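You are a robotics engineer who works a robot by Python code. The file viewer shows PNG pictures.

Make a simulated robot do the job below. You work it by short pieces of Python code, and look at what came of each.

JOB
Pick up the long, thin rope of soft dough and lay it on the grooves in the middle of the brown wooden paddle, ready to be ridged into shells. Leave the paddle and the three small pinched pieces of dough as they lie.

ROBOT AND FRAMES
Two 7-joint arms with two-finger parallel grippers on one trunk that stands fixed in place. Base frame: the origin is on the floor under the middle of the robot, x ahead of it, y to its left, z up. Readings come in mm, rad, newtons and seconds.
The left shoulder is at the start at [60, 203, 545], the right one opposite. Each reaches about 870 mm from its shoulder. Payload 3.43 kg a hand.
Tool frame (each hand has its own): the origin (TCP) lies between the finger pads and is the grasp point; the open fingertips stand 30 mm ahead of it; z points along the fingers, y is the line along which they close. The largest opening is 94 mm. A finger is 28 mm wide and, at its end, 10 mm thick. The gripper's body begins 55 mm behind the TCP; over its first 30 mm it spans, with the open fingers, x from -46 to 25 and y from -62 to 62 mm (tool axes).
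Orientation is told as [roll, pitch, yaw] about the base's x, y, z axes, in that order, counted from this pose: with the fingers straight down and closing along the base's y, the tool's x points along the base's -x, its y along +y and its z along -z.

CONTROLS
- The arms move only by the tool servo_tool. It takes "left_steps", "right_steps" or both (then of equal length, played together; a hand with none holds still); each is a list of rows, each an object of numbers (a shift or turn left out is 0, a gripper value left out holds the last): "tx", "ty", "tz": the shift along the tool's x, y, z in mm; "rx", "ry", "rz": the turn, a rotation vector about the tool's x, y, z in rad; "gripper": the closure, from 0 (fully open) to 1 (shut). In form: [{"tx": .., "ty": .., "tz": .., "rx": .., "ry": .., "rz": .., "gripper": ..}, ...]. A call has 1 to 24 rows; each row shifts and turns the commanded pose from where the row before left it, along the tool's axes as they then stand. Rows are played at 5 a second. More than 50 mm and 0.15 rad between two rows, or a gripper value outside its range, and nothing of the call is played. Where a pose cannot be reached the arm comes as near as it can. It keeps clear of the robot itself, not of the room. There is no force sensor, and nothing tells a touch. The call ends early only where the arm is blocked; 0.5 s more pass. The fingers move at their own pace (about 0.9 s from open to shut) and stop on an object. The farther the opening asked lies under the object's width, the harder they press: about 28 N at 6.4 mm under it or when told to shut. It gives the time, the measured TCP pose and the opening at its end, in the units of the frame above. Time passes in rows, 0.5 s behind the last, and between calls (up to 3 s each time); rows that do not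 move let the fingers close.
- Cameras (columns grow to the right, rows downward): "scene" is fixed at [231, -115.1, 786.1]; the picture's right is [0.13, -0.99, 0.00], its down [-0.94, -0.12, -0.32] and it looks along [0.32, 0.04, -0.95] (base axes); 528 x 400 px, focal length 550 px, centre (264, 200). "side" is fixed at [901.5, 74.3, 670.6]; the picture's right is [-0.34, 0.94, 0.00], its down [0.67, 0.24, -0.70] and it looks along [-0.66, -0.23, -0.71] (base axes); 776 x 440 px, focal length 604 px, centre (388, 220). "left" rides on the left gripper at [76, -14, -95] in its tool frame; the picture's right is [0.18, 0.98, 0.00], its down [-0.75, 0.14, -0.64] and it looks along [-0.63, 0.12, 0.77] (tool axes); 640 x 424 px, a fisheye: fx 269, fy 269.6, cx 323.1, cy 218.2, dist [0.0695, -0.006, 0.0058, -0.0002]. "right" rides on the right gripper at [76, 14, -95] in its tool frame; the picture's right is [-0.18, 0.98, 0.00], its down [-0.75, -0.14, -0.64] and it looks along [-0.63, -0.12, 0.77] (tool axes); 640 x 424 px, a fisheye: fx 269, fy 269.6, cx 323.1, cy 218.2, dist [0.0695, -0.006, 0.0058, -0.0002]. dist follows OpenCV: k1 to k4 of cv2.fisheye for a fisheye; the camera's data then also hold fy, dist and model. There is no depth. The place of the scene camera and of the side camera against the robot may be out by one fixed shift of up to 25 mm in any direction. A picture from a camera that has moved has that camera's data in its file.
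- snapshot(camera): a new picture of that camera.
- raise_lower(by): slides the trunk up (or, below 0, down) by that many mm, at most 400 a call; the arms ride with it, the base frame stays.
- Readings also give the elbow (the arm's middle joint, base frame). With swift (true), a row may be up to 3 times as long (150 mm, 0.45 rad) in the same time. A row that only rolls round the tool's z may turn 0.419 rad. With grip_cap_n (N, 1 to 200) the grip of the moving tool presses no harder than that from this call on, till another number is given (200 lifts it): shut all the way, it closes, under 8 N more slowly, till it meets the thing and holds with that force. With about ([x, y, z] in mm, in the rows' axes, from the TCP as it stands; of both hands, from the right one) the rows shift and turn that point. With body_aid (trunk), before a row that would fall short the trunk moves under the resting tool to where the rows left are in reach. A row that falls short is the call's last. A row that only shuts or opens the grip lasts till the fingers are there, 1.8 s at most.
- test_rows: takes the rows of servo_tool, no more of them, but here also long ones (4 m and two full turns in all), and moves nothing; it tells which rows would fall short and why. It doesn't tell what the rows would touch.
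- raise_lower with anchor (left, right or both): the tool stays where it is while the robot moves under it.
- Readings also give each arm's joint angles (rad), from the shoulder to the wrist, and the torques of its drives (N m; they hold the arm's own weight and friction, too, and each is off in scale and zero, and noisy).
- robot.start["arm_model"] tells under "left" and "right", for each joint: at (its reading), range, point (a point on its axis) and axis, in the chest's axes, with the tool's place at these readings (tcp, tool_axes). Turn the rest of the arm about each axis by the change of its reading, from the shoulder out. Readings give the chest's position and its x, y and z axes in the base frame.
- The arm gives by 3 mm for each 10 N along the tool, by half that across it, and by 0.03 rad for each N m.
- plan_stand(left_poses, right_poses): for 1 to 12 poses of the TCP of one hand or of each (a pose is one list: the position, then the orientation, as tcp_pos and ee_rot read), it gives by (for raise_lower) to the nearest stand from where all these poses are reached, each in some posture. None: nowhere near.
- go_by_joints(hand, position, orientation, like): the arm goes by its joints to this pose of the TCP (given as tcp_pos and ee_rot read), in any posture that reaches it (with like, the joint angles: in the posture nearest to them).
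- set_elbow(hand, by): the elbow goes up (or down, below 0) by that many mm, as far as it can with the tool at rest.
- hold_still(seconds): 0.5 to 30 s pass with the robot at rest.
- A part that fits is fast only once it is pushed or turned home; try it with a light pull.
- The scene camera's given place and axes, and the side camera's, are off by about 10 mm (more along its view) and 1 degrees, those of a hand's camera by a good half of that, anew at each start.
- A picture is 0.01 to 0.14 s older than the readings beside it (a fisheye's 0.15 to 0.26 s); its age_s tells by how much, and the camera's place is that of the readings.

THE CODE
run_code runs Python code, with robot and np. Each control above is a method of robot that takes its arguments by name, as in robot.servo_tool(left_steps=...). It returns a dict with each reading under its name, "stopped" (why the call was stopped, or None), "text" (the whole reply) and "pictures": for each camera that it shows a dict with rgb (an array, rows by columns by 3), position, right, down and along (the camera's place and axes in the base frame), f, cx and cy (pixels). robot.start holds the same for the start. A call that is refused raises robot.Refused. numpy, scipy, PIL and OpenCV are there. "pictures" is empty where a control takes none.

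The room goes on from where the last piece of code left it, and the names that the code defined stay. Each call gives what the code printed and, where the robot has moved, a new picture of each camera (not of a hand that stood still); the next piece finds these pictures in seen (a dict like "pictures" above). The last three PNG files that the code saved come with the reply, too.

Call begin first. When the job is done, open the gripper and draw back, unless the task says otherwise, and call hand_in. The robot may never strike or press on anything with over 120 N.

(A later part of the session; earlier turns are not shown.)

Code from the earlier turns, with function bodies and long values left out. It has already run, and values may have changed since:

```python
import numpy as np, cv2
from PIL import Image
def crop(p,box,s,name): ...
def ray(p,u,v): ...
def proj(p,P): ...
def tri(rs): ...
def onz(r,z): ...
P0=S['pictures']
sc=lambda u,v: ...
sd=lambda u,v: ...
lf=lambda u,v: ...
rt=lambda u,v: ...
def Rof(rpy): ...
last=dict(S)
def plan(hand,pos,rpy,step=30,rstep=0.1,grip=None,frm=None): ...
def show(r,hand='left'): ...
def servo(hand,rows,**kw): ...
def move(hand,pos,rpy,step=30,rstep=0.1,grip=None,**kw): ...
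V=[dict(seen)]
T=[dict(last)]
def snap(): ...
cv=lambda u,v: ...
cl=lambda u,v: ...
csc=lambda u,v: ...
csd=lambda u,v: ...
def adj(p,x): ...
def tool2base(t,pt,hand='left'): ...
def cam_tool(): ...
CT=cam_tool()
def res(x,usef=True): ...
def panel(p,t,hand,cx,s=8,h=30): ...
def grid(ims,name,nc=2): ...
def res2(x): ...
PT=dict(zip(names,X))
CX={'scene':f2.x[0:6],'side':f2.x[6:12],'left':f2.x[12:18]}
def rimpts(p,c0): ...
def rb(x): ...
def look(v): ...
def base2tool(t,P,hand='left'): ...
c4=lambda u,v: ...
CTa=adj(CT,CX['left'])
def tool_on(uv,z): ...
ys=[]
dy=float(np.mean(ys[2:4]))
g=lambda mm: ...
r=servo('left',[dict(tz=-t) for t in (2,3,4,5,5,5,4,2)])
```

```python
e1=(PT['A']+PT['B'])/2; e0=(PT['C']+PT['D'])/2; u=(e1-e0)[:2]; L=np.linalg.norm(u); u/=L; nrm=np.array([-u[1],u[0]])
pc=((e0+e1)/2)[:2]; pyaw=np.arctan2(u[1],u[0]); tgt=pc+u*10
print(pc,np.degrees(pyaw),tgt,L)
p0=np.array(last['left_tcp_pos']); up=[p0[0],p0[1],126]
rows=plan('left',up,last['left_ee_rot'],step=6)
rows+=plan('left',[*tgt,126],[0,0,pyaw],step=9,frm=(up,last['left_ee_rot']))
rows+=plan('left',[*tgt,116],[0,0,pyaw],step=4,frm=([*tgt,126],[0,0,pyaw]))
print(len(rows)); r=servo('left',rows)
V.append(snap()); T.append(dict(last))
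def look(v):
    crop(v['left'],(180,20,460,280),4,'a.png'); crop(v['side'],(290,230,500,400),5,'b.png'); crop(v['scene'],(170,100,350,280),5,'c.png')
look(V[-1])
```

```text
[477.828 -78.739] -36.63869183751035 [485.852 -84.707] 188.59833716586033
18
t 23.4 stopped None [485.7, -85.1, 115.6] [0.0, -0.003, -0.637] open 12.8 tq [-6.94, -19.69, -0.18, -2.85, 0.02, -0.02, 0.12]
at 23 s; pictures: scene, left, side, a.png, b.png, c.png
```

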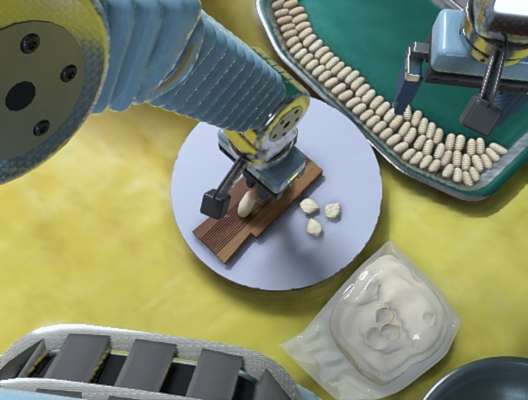

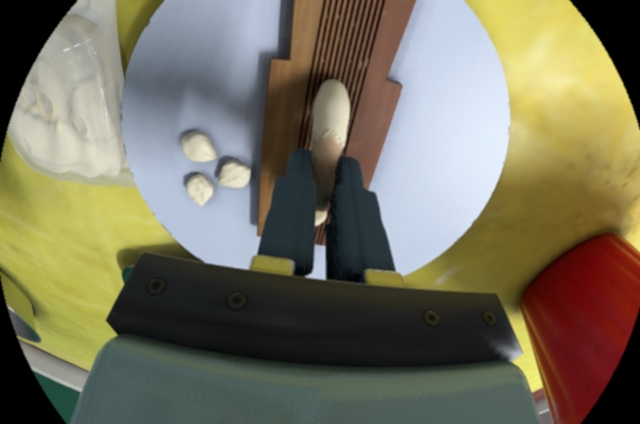

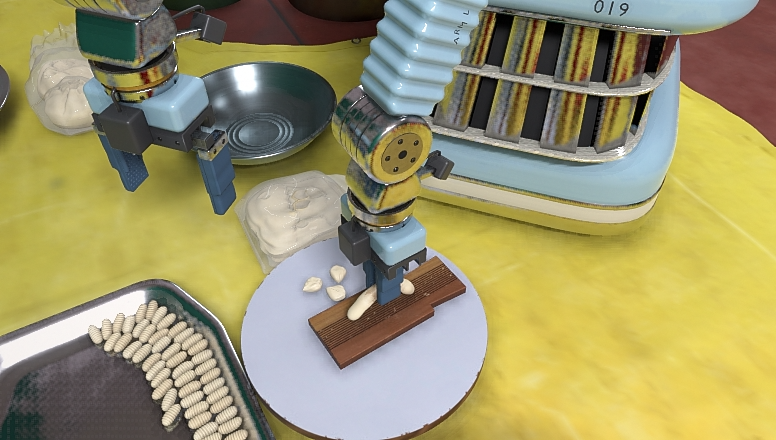

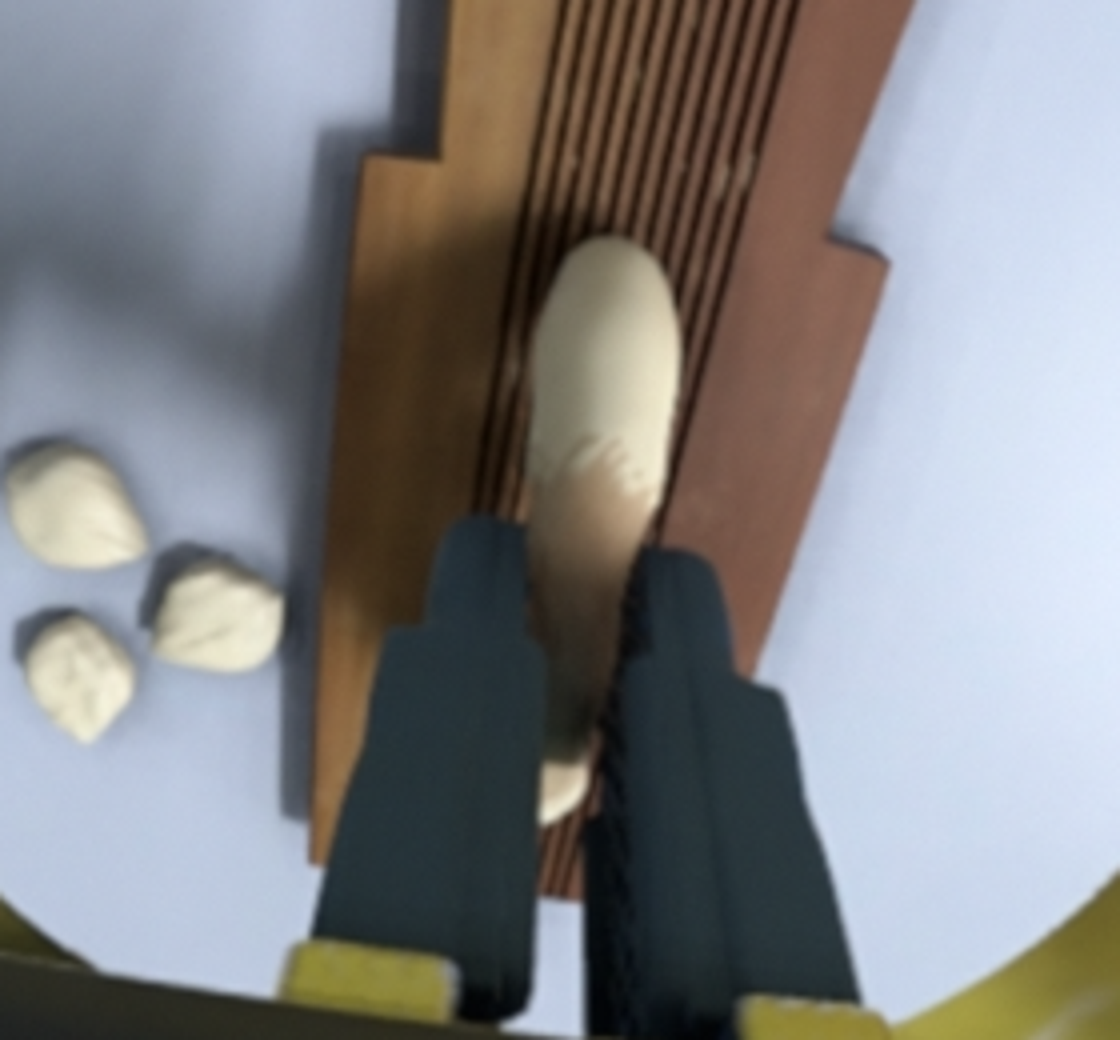

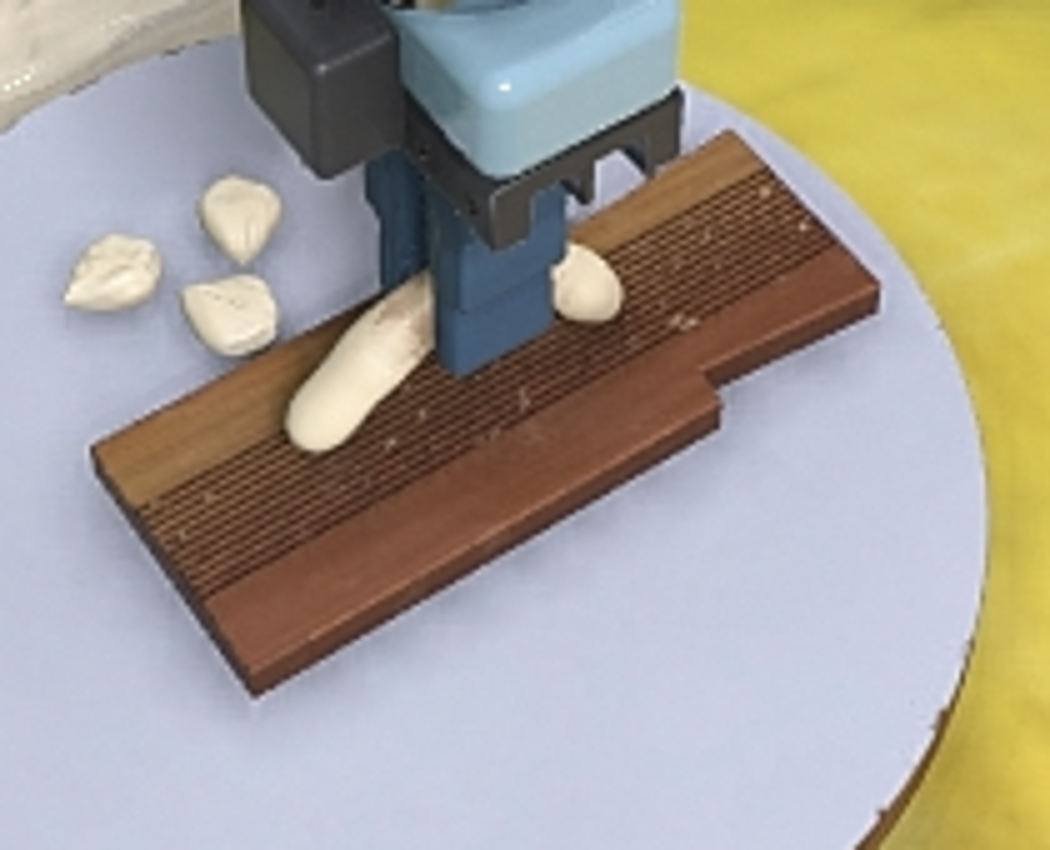

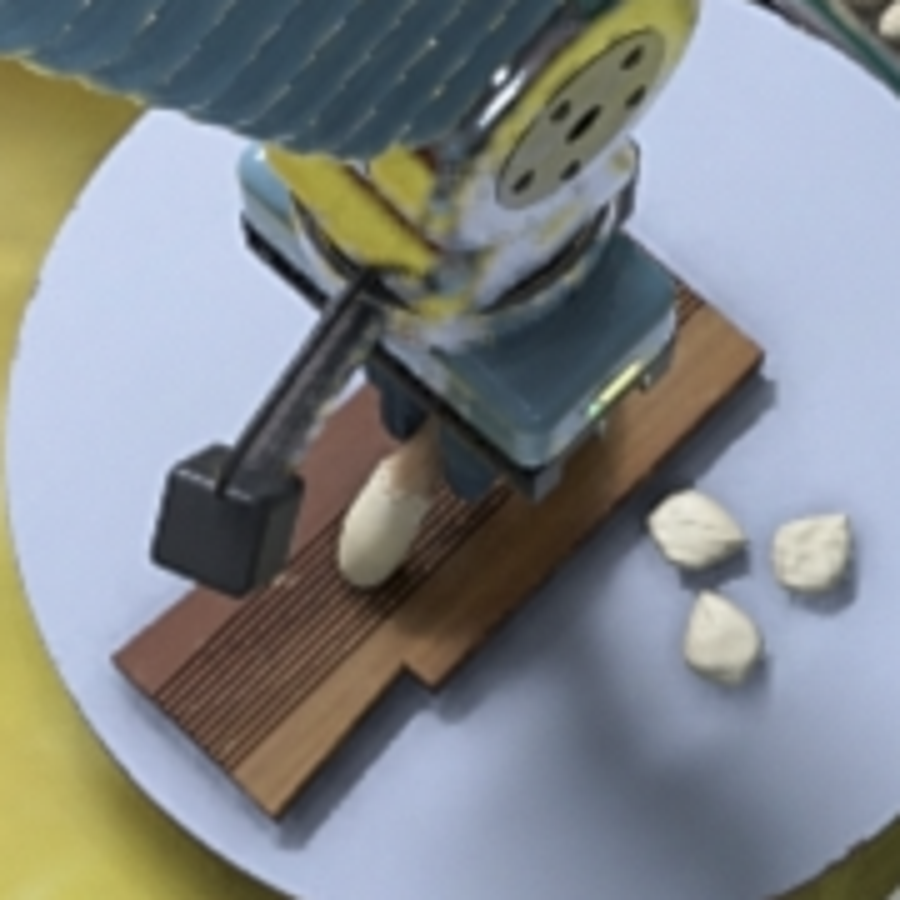

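```python
v=V[-1]; pl=adj(v['left'],CX['left']); ps=adj(v['side'],CX['side']); pn=adj(v['scene'],CX['scene'])
s5=lambda u_,v_:(290+u_/5,230+v_/5); n5=lambda u_,v_:(170+u_/5,100+v_/5)
def pad(P): return np.array([(P[:2]-pc)@u,(P[:2]-pc)@nrm,P[2]]).round(1)
a=tri([ray(pl,*c4(607,295)),ray(ps,*s5(592,292)),ray(pn,*n5(370,555))]); b=tri([ray(pl,*c4(555,795)),ray(ps,*s5(318,420))])
print('near',pad(a[0]),a[1],'far',pad(b[0]),b[1],'tcp',pad(np.array(last['left_tcp_pos'])))
for q in [(555,0),(795,0),(472,515),(660,530)]: print(tool_on(c4(*q),63.6))
# tool x is -u, tool z is down
rows=[dict(tx=3,tz=-2),dict(tx=4,tz=0),dict(tz=3),dict(tz=3),dict(tx=-2,tz=2),dict(tx=-2,tz=2.5),dict(tx=-1.5,tz=2.5),dict(tx=-1.2,tz=2.5),dict(tx=-.5,tz=2.5)]
r=servo('left',rows)
V.append(snap()); T.append(dict(last)); look(V[-1])
```

```text
near [-27.5  -1.5  62. ] [0.7, 0.5, 0.8] far [51.7  3.5 73.9] [2.5, 2.5] tcp [ 10.1  -0.4 115.6]
[ 74.156 -15.698  63.6  ]
[80.893 14.492 63.6  ]
[ -2.541 -15.2    63.6  ]
[ 0.388 14.551 63.6  ]
t 25.6 stopped None [485.8, -85.0, 101.3] [0.0, -0.002, -0.637] open 12.8 tq [-6.66, -19.45, 0.08, -3.06, -0.01, 0.17, 0.06]
at 26 s; pictures: scene, left, side, a.png, b.png, c.png
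```

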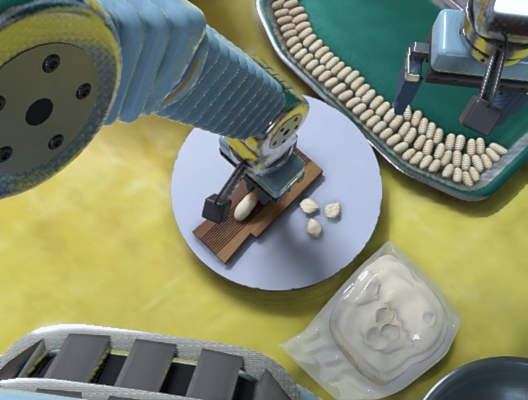

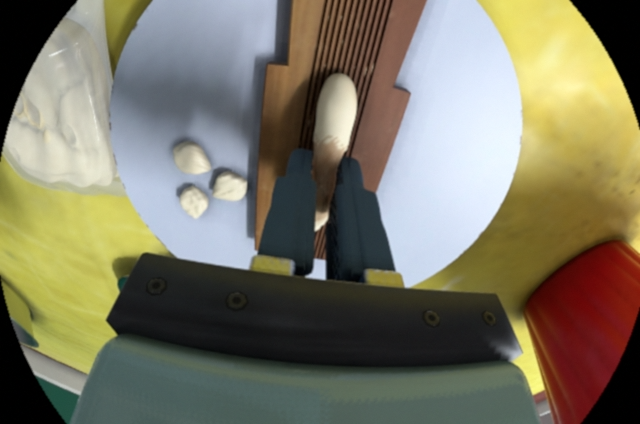

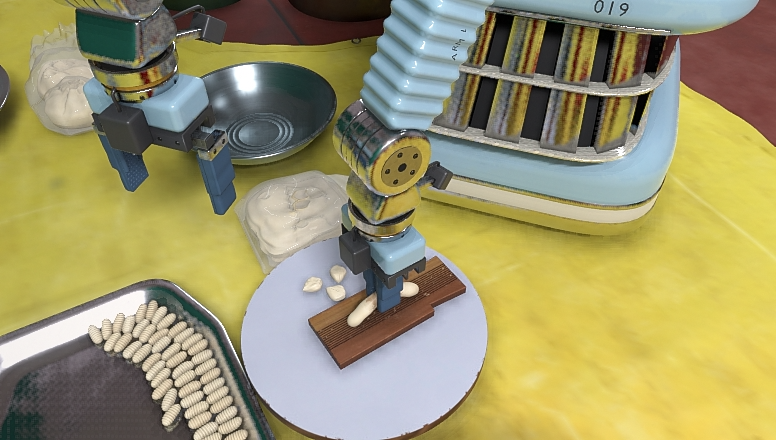

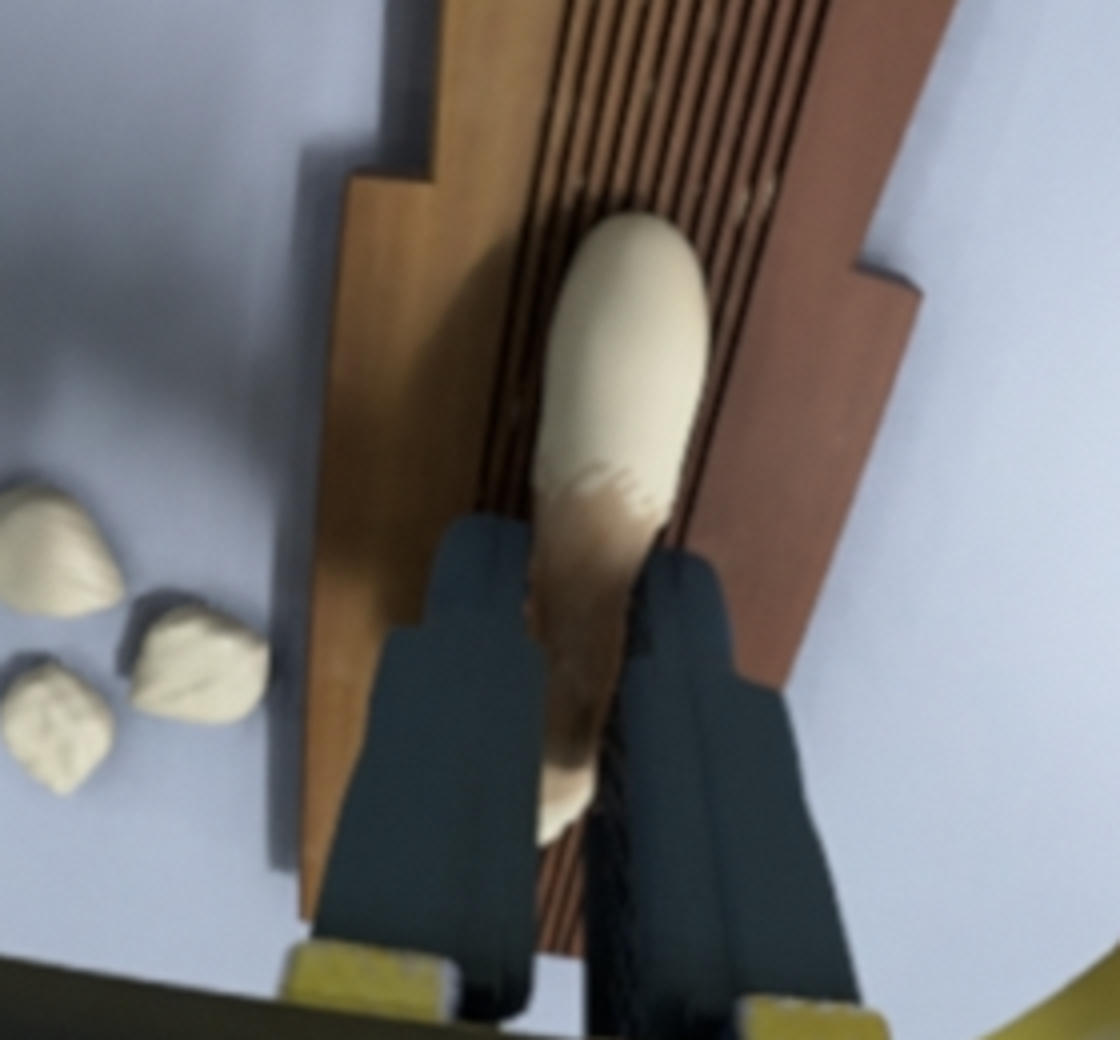

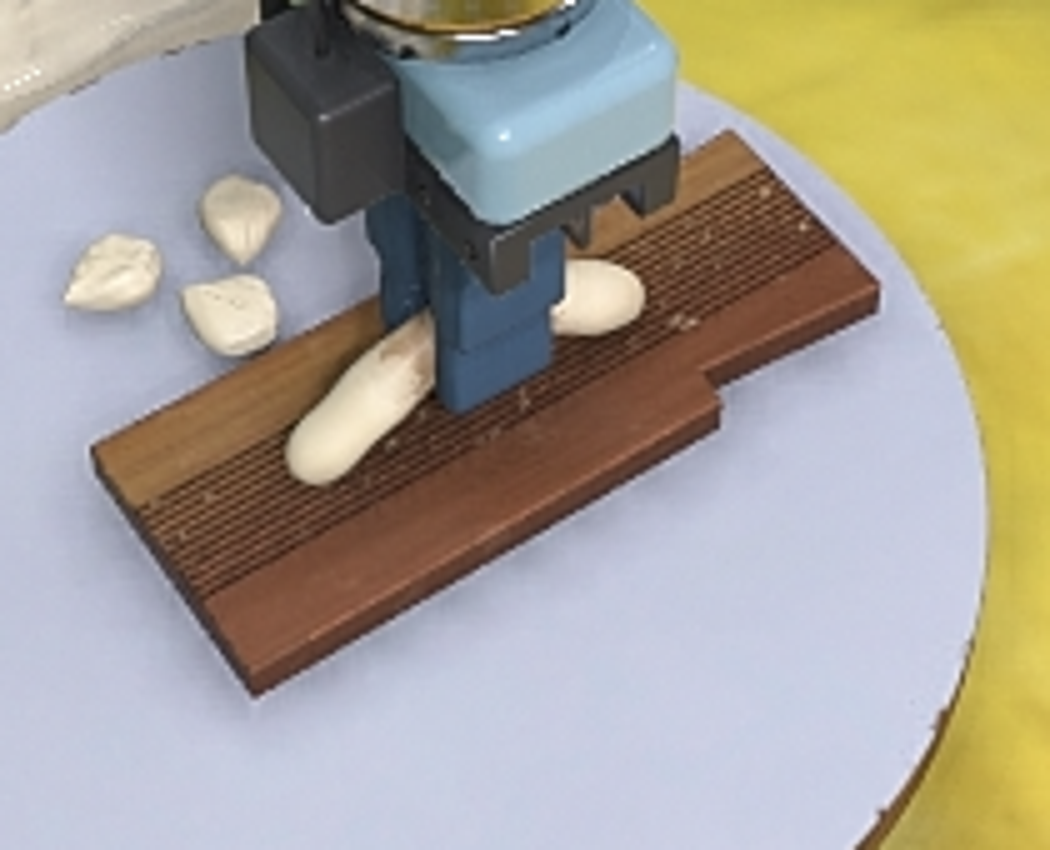

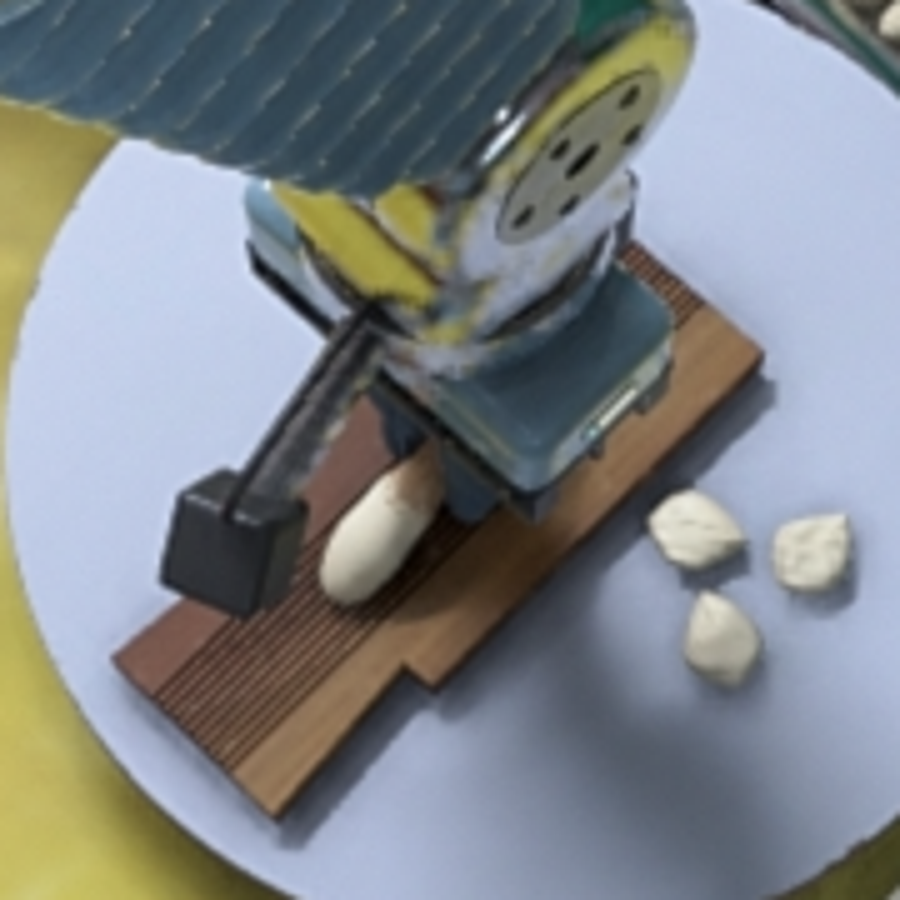

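```python
dz=last['left_tcp_pos'][2]-85.8
rows=[dict(tz=float(dz/8),tx=-0.15) for i in range(8)]
r=servo('left',rows)
V.append(snap()); T.append(dict(last)); look(V[-1])
```

```text
t 27.4 stopped None [485.9, -84.6, 85.9] [0.0, -0.002, -0.637] open 12.8 tq [-6.24, -20.1, -0.05, -2.68, -0.07, -0.05, 0.02]
at 27 s; pictures: scene, left, side, a.png, b.png, c.png
```

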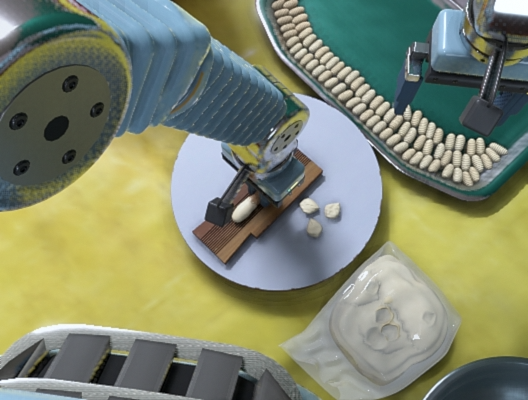

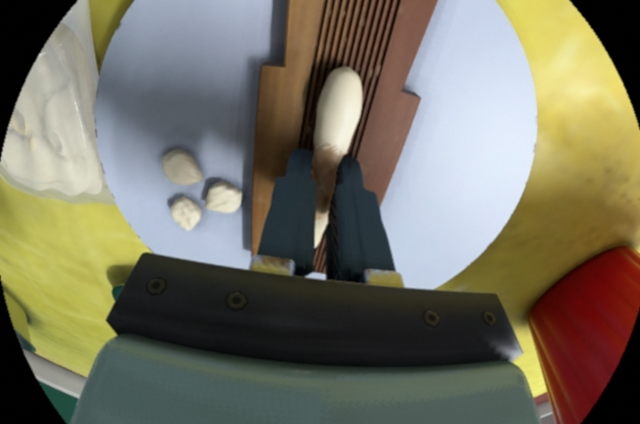

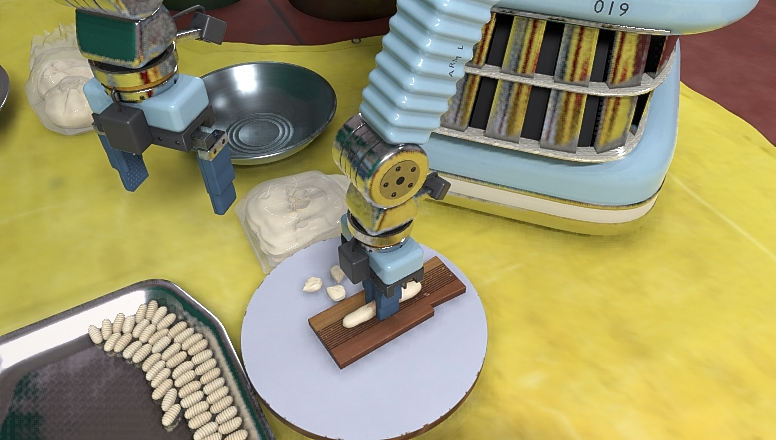

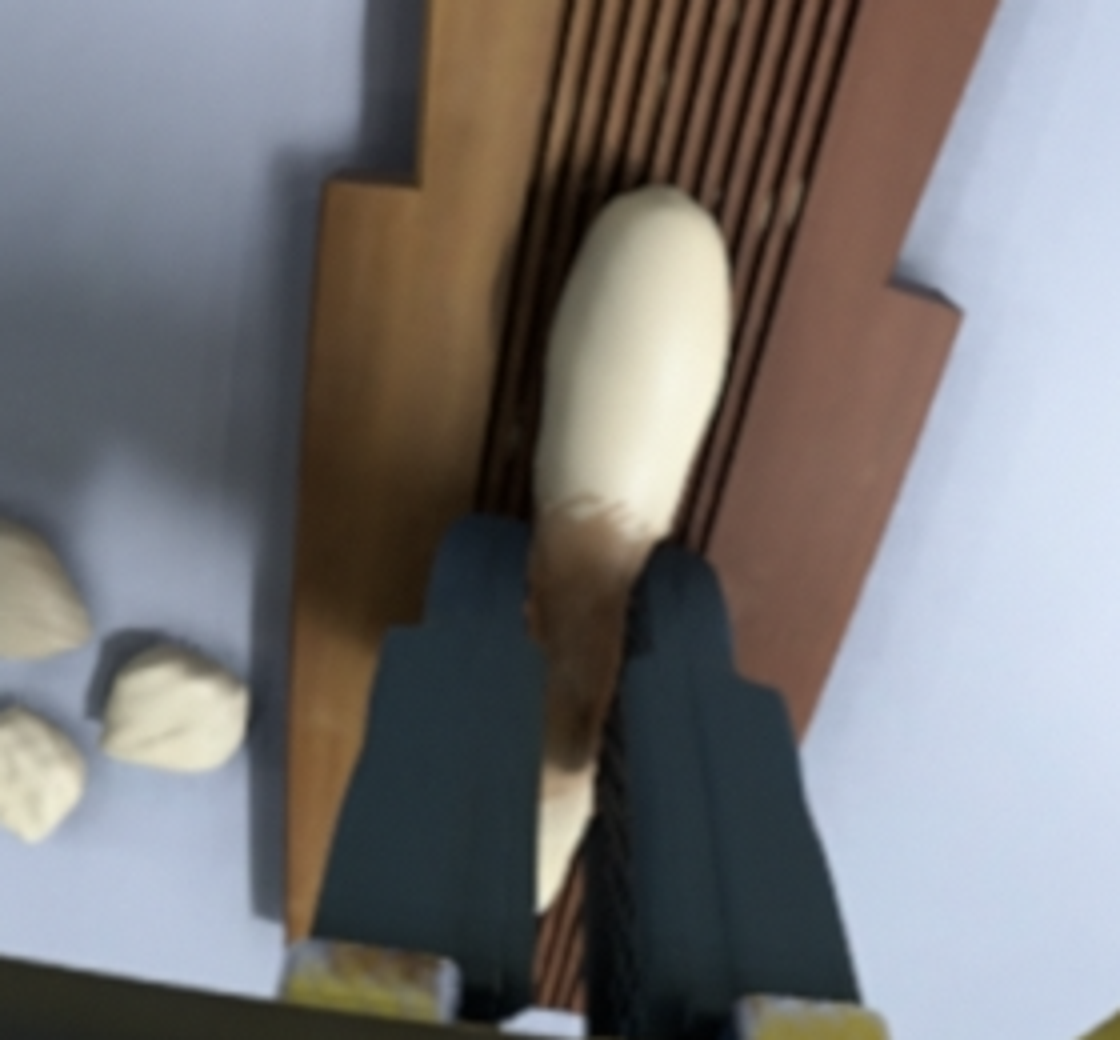

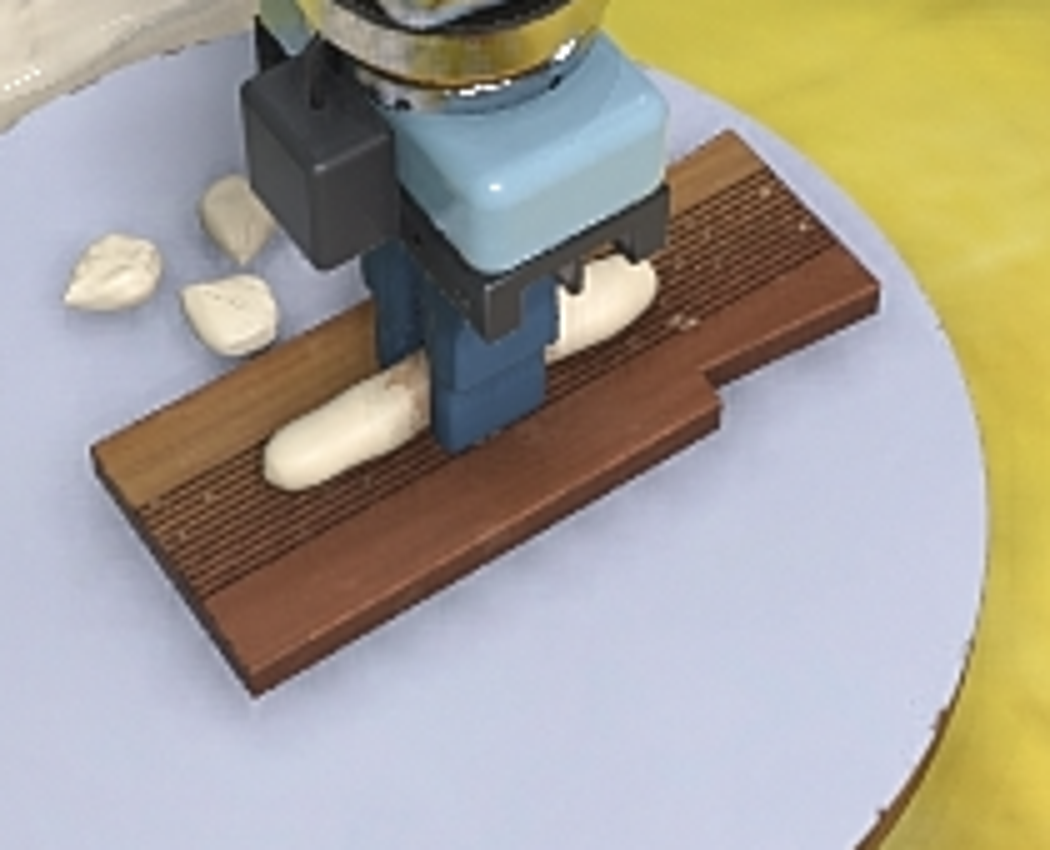

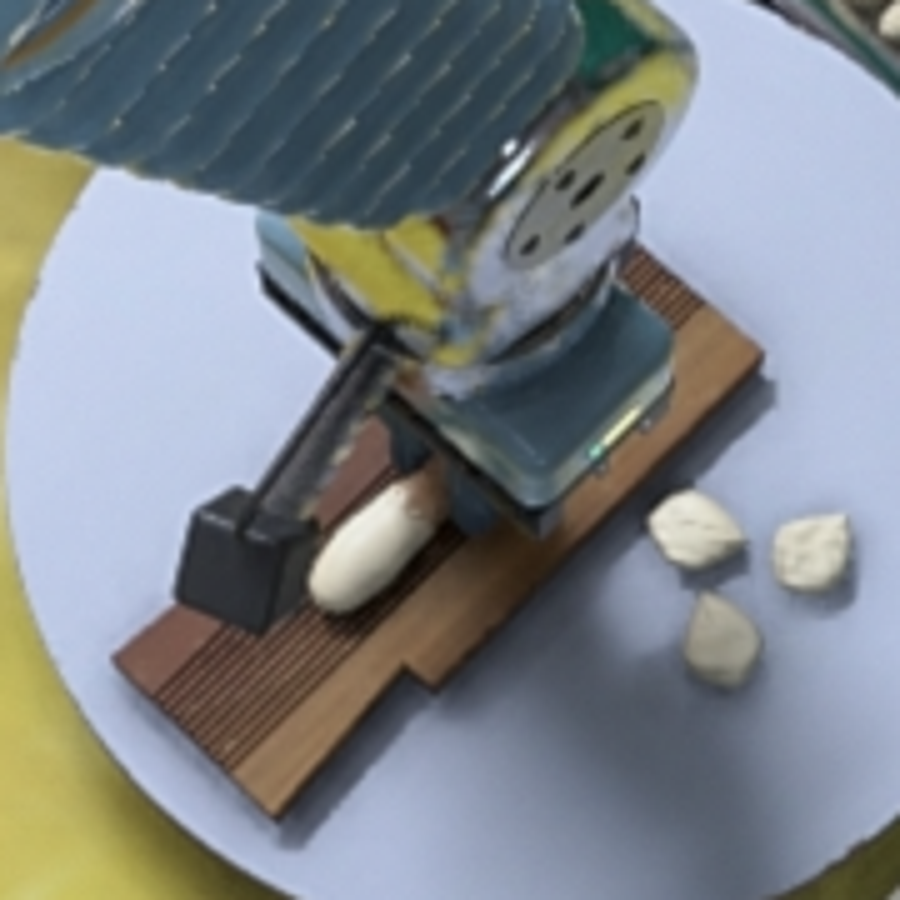

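```python
r=servo('left',[dict(gripper=g(w)) for w in (17,21,26,32,40,40)])
r=robot.hold_still(seconds=0.6); last.update(r); show(r)
V.append(snap()); T.append(dict(last)); look(V[-1])
```

```text
t 29.6 stopped None [486.1, -84.6, 85.5] [0.003, -0.003, -0.639] open 39.5 tq [-6.81, -19.81, -0.03, -3.09, -0.04, 0.1, 0.07]
t 30.2 stopped None [486.2, -84.6, 85.5] [0.006, -0.003, -0.636] open 39.5 tq [-6.81, -19.85, -0.06, -2.95, -0.04, 0.06, 0.07]
at 30 s; pictures: scene, left, side, a.png, b.png, c.png
```

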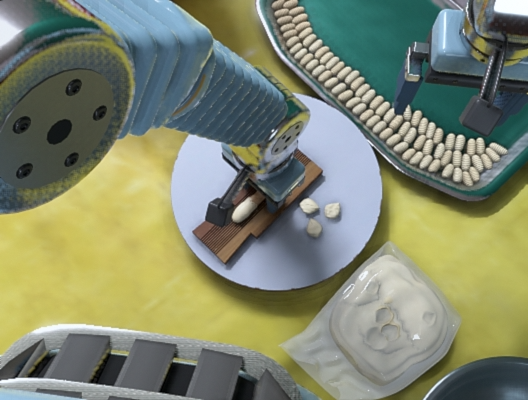

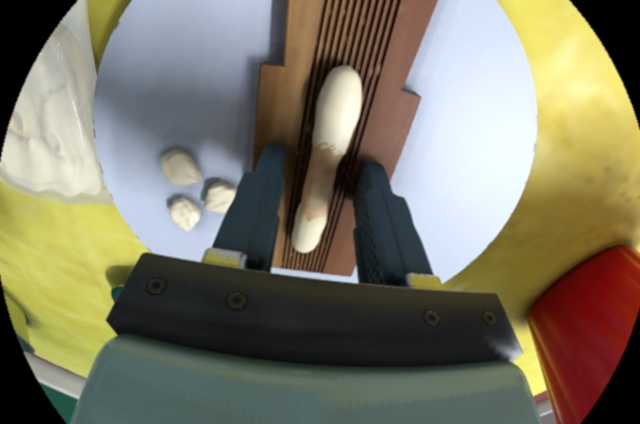

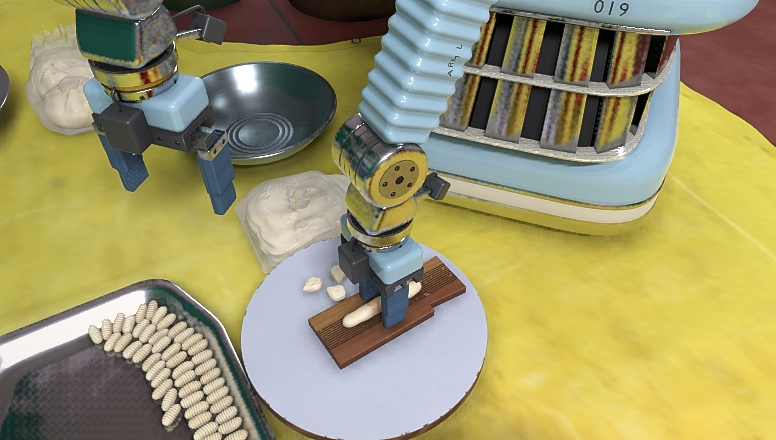

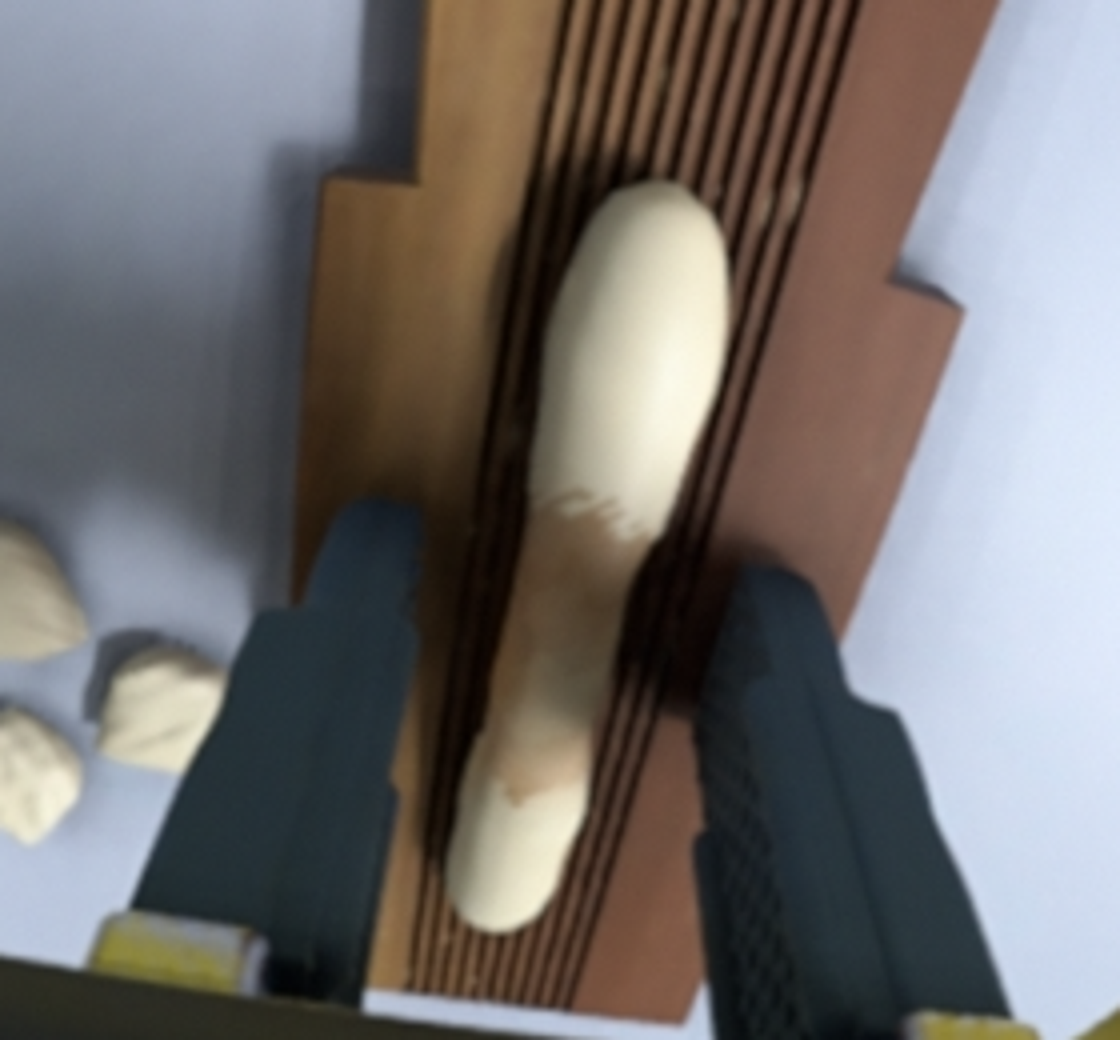

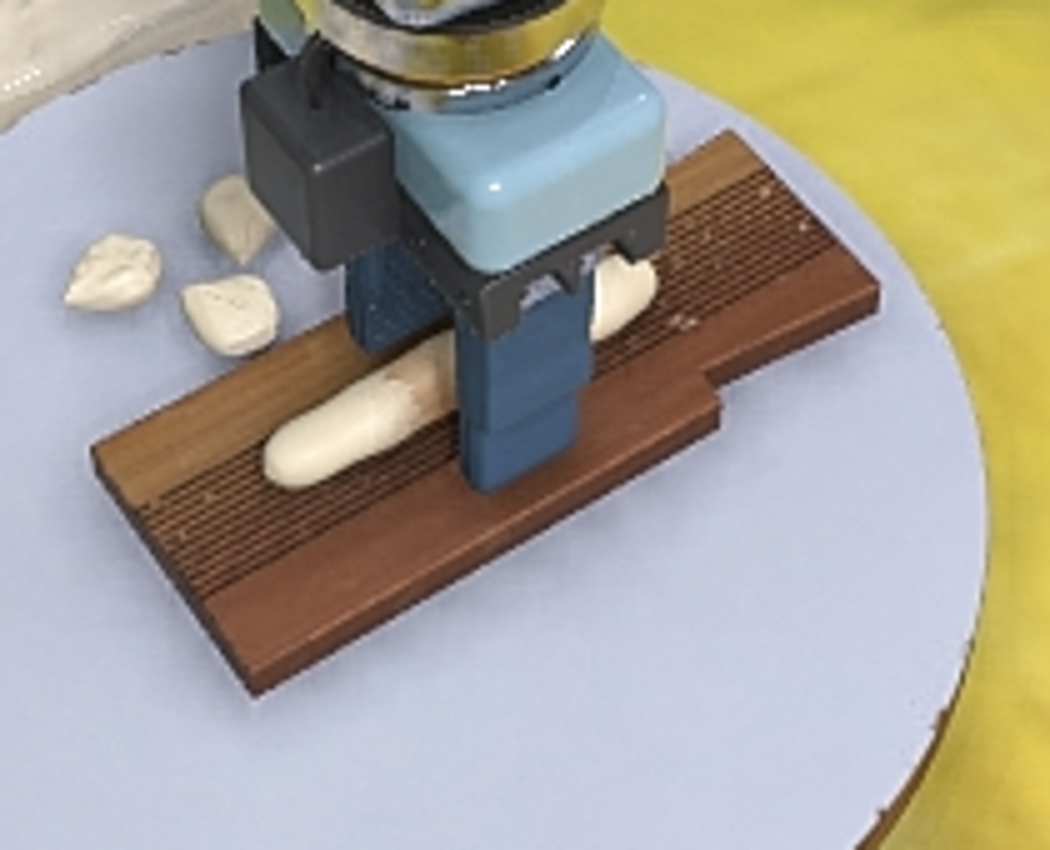

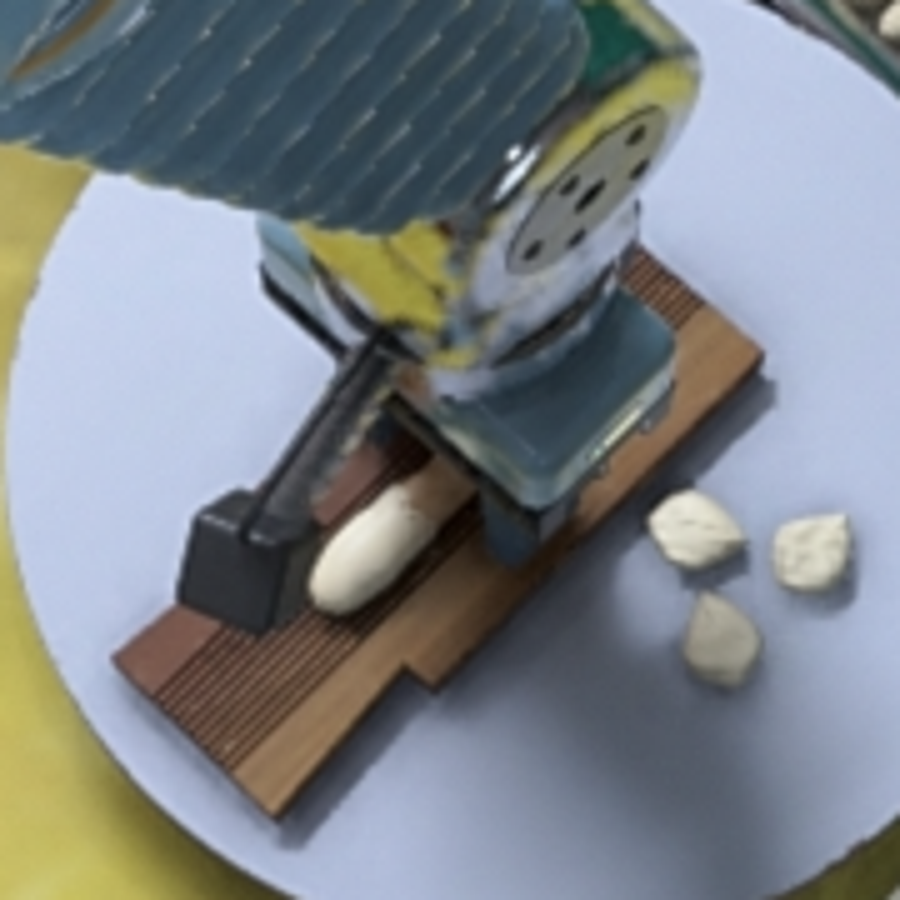

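```python
r=servo('left',[dict(tz=-t) for t in (4,8,12,18,20,20)])
mid=robot.snapshot(camera='left')['pictures']['left']
r=move('left',[505,141,245],[0,0,0],step=20,grip=0)
r=robot.hold_still(seconds=3); last.update(r)
v=snap()
def cr(p,box,s): 
    im=Image.fromarray(p['rgb']).crop(box); return im.resize((im.width*s,im.height*s),Image.BICUBIC)
grid([cr(P0['scene'],(170,100,360,280),4),cr(v['scene'],(170,100,360,280),4)],'a.png')
grid([cr(P0['side'],(290,240,490,410),4),cr(v['side'],(290,240,490,410),4)],'b.png')
crop(mid,(180,0,460,260),4,'c.png')
```

```text
t 32.4 stopped None [486.5, -86.4, 167.2] [0.003, -0.004, -0.637] open 39.5 tq [-6.52, -19.16, -0.02, -3.42, -0.03, 0.07, 0.06]
t 35.4 stopped None [506.1, 142.1, 244.0] [-0.01, 0.001, -0.005] open 94.0 tq [-7.33, -15.84, -0.46, -2.96, -0.1, 0.16, 0.07]
at 38 s; pictures: scene, left, side, a.png, b.png, c.png
```

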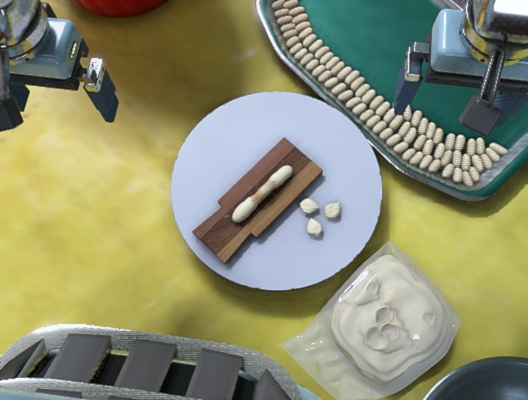

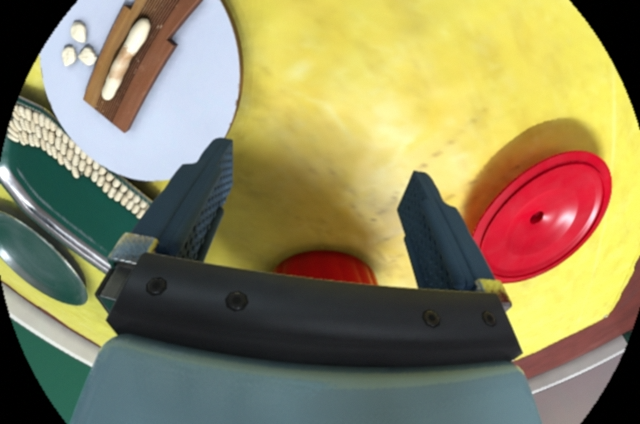

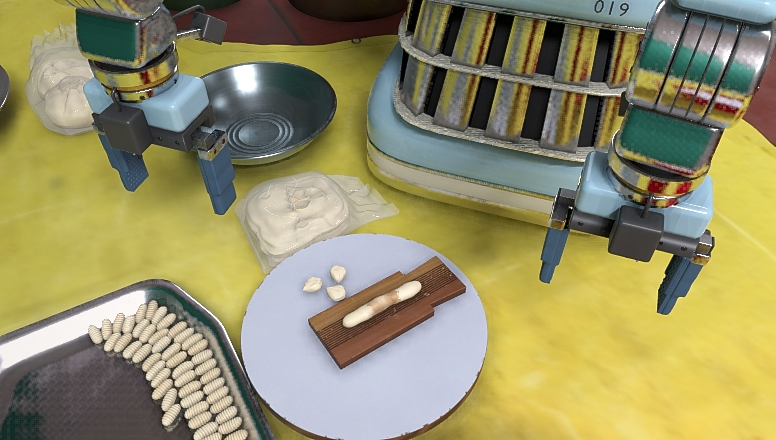

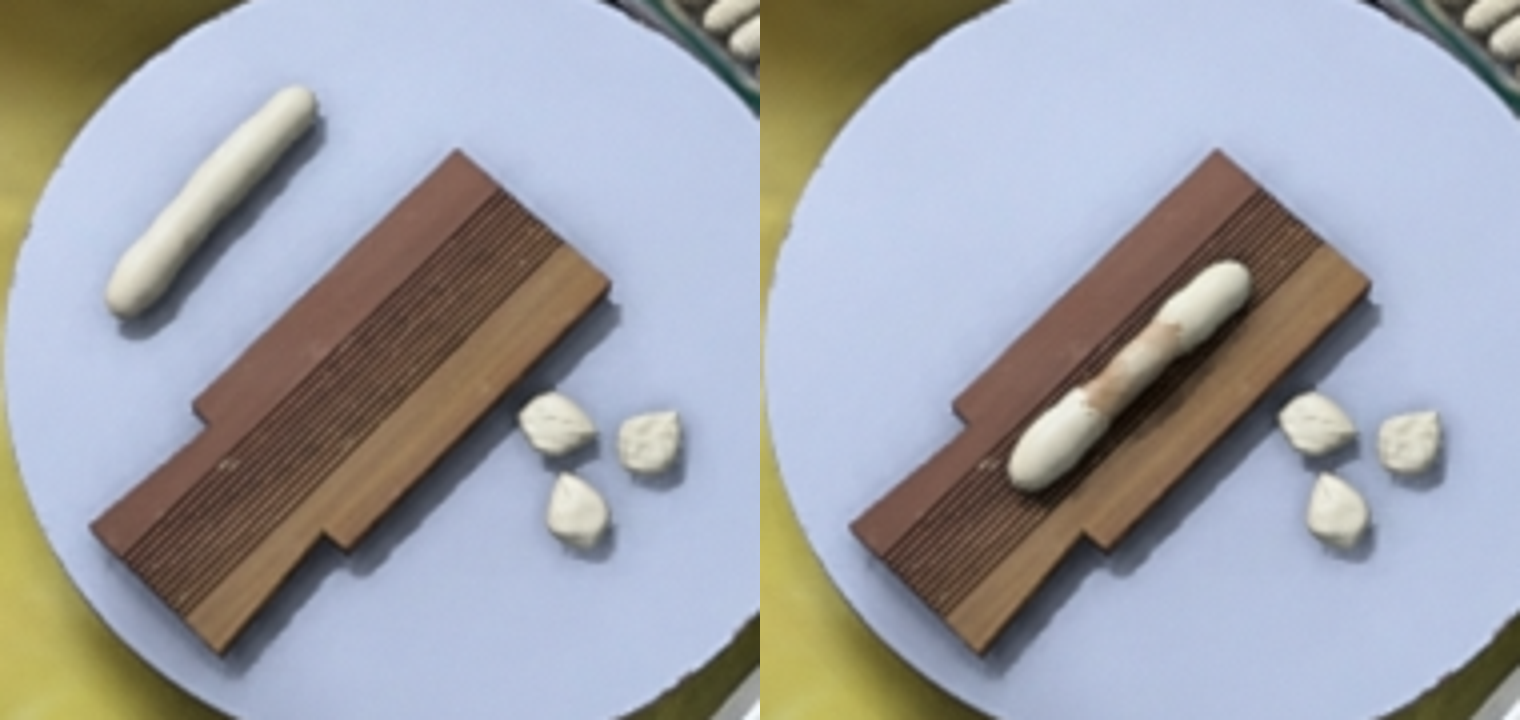

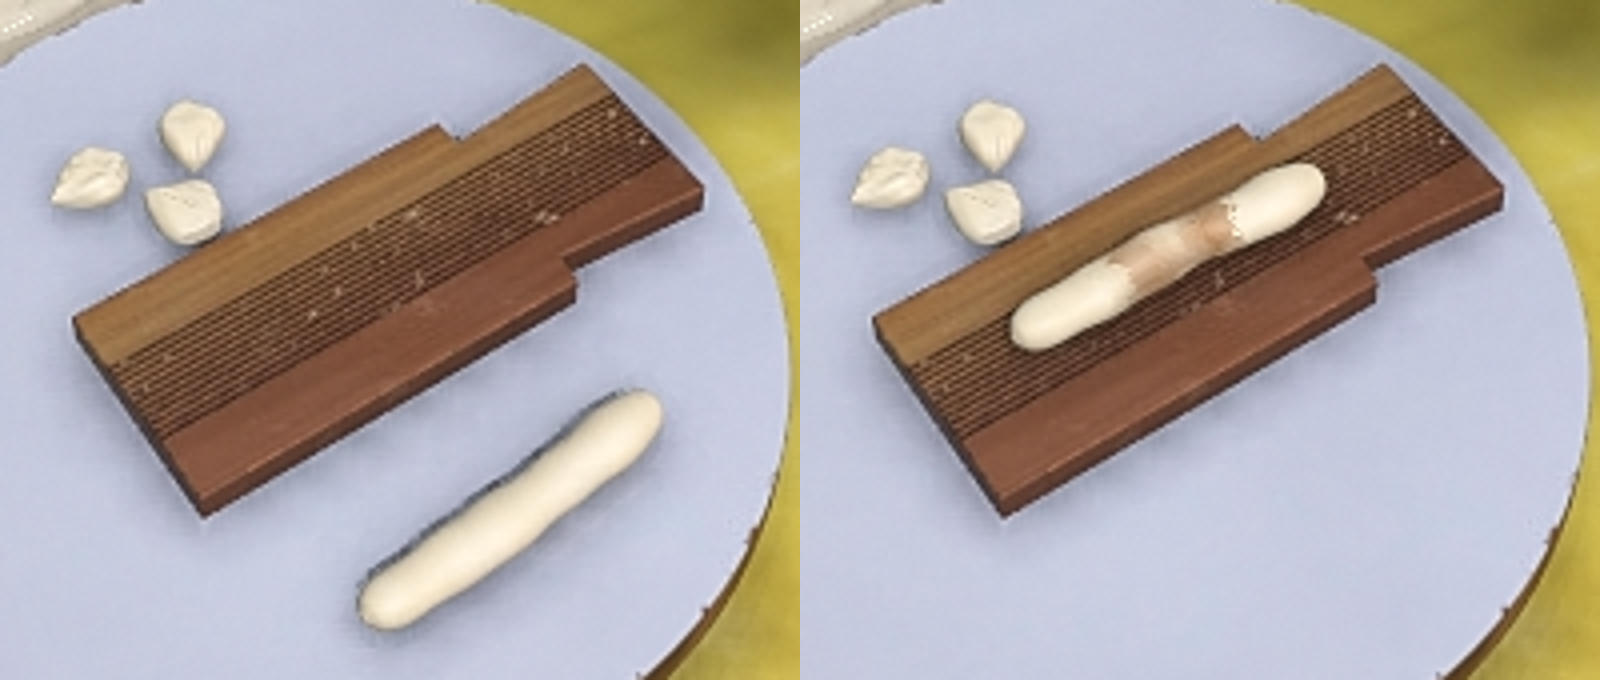

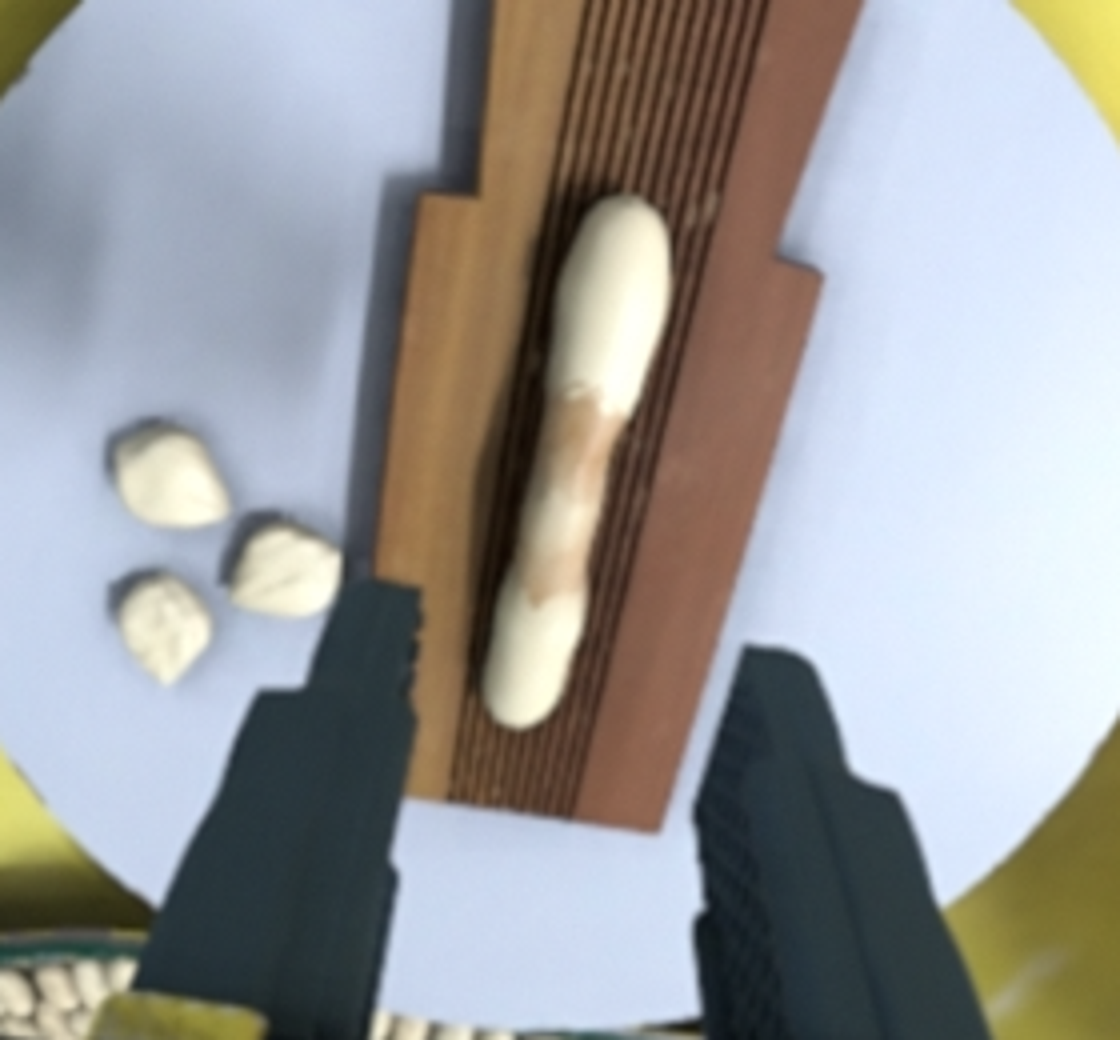

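Request:
hand_in()

```text
Handed in.
```

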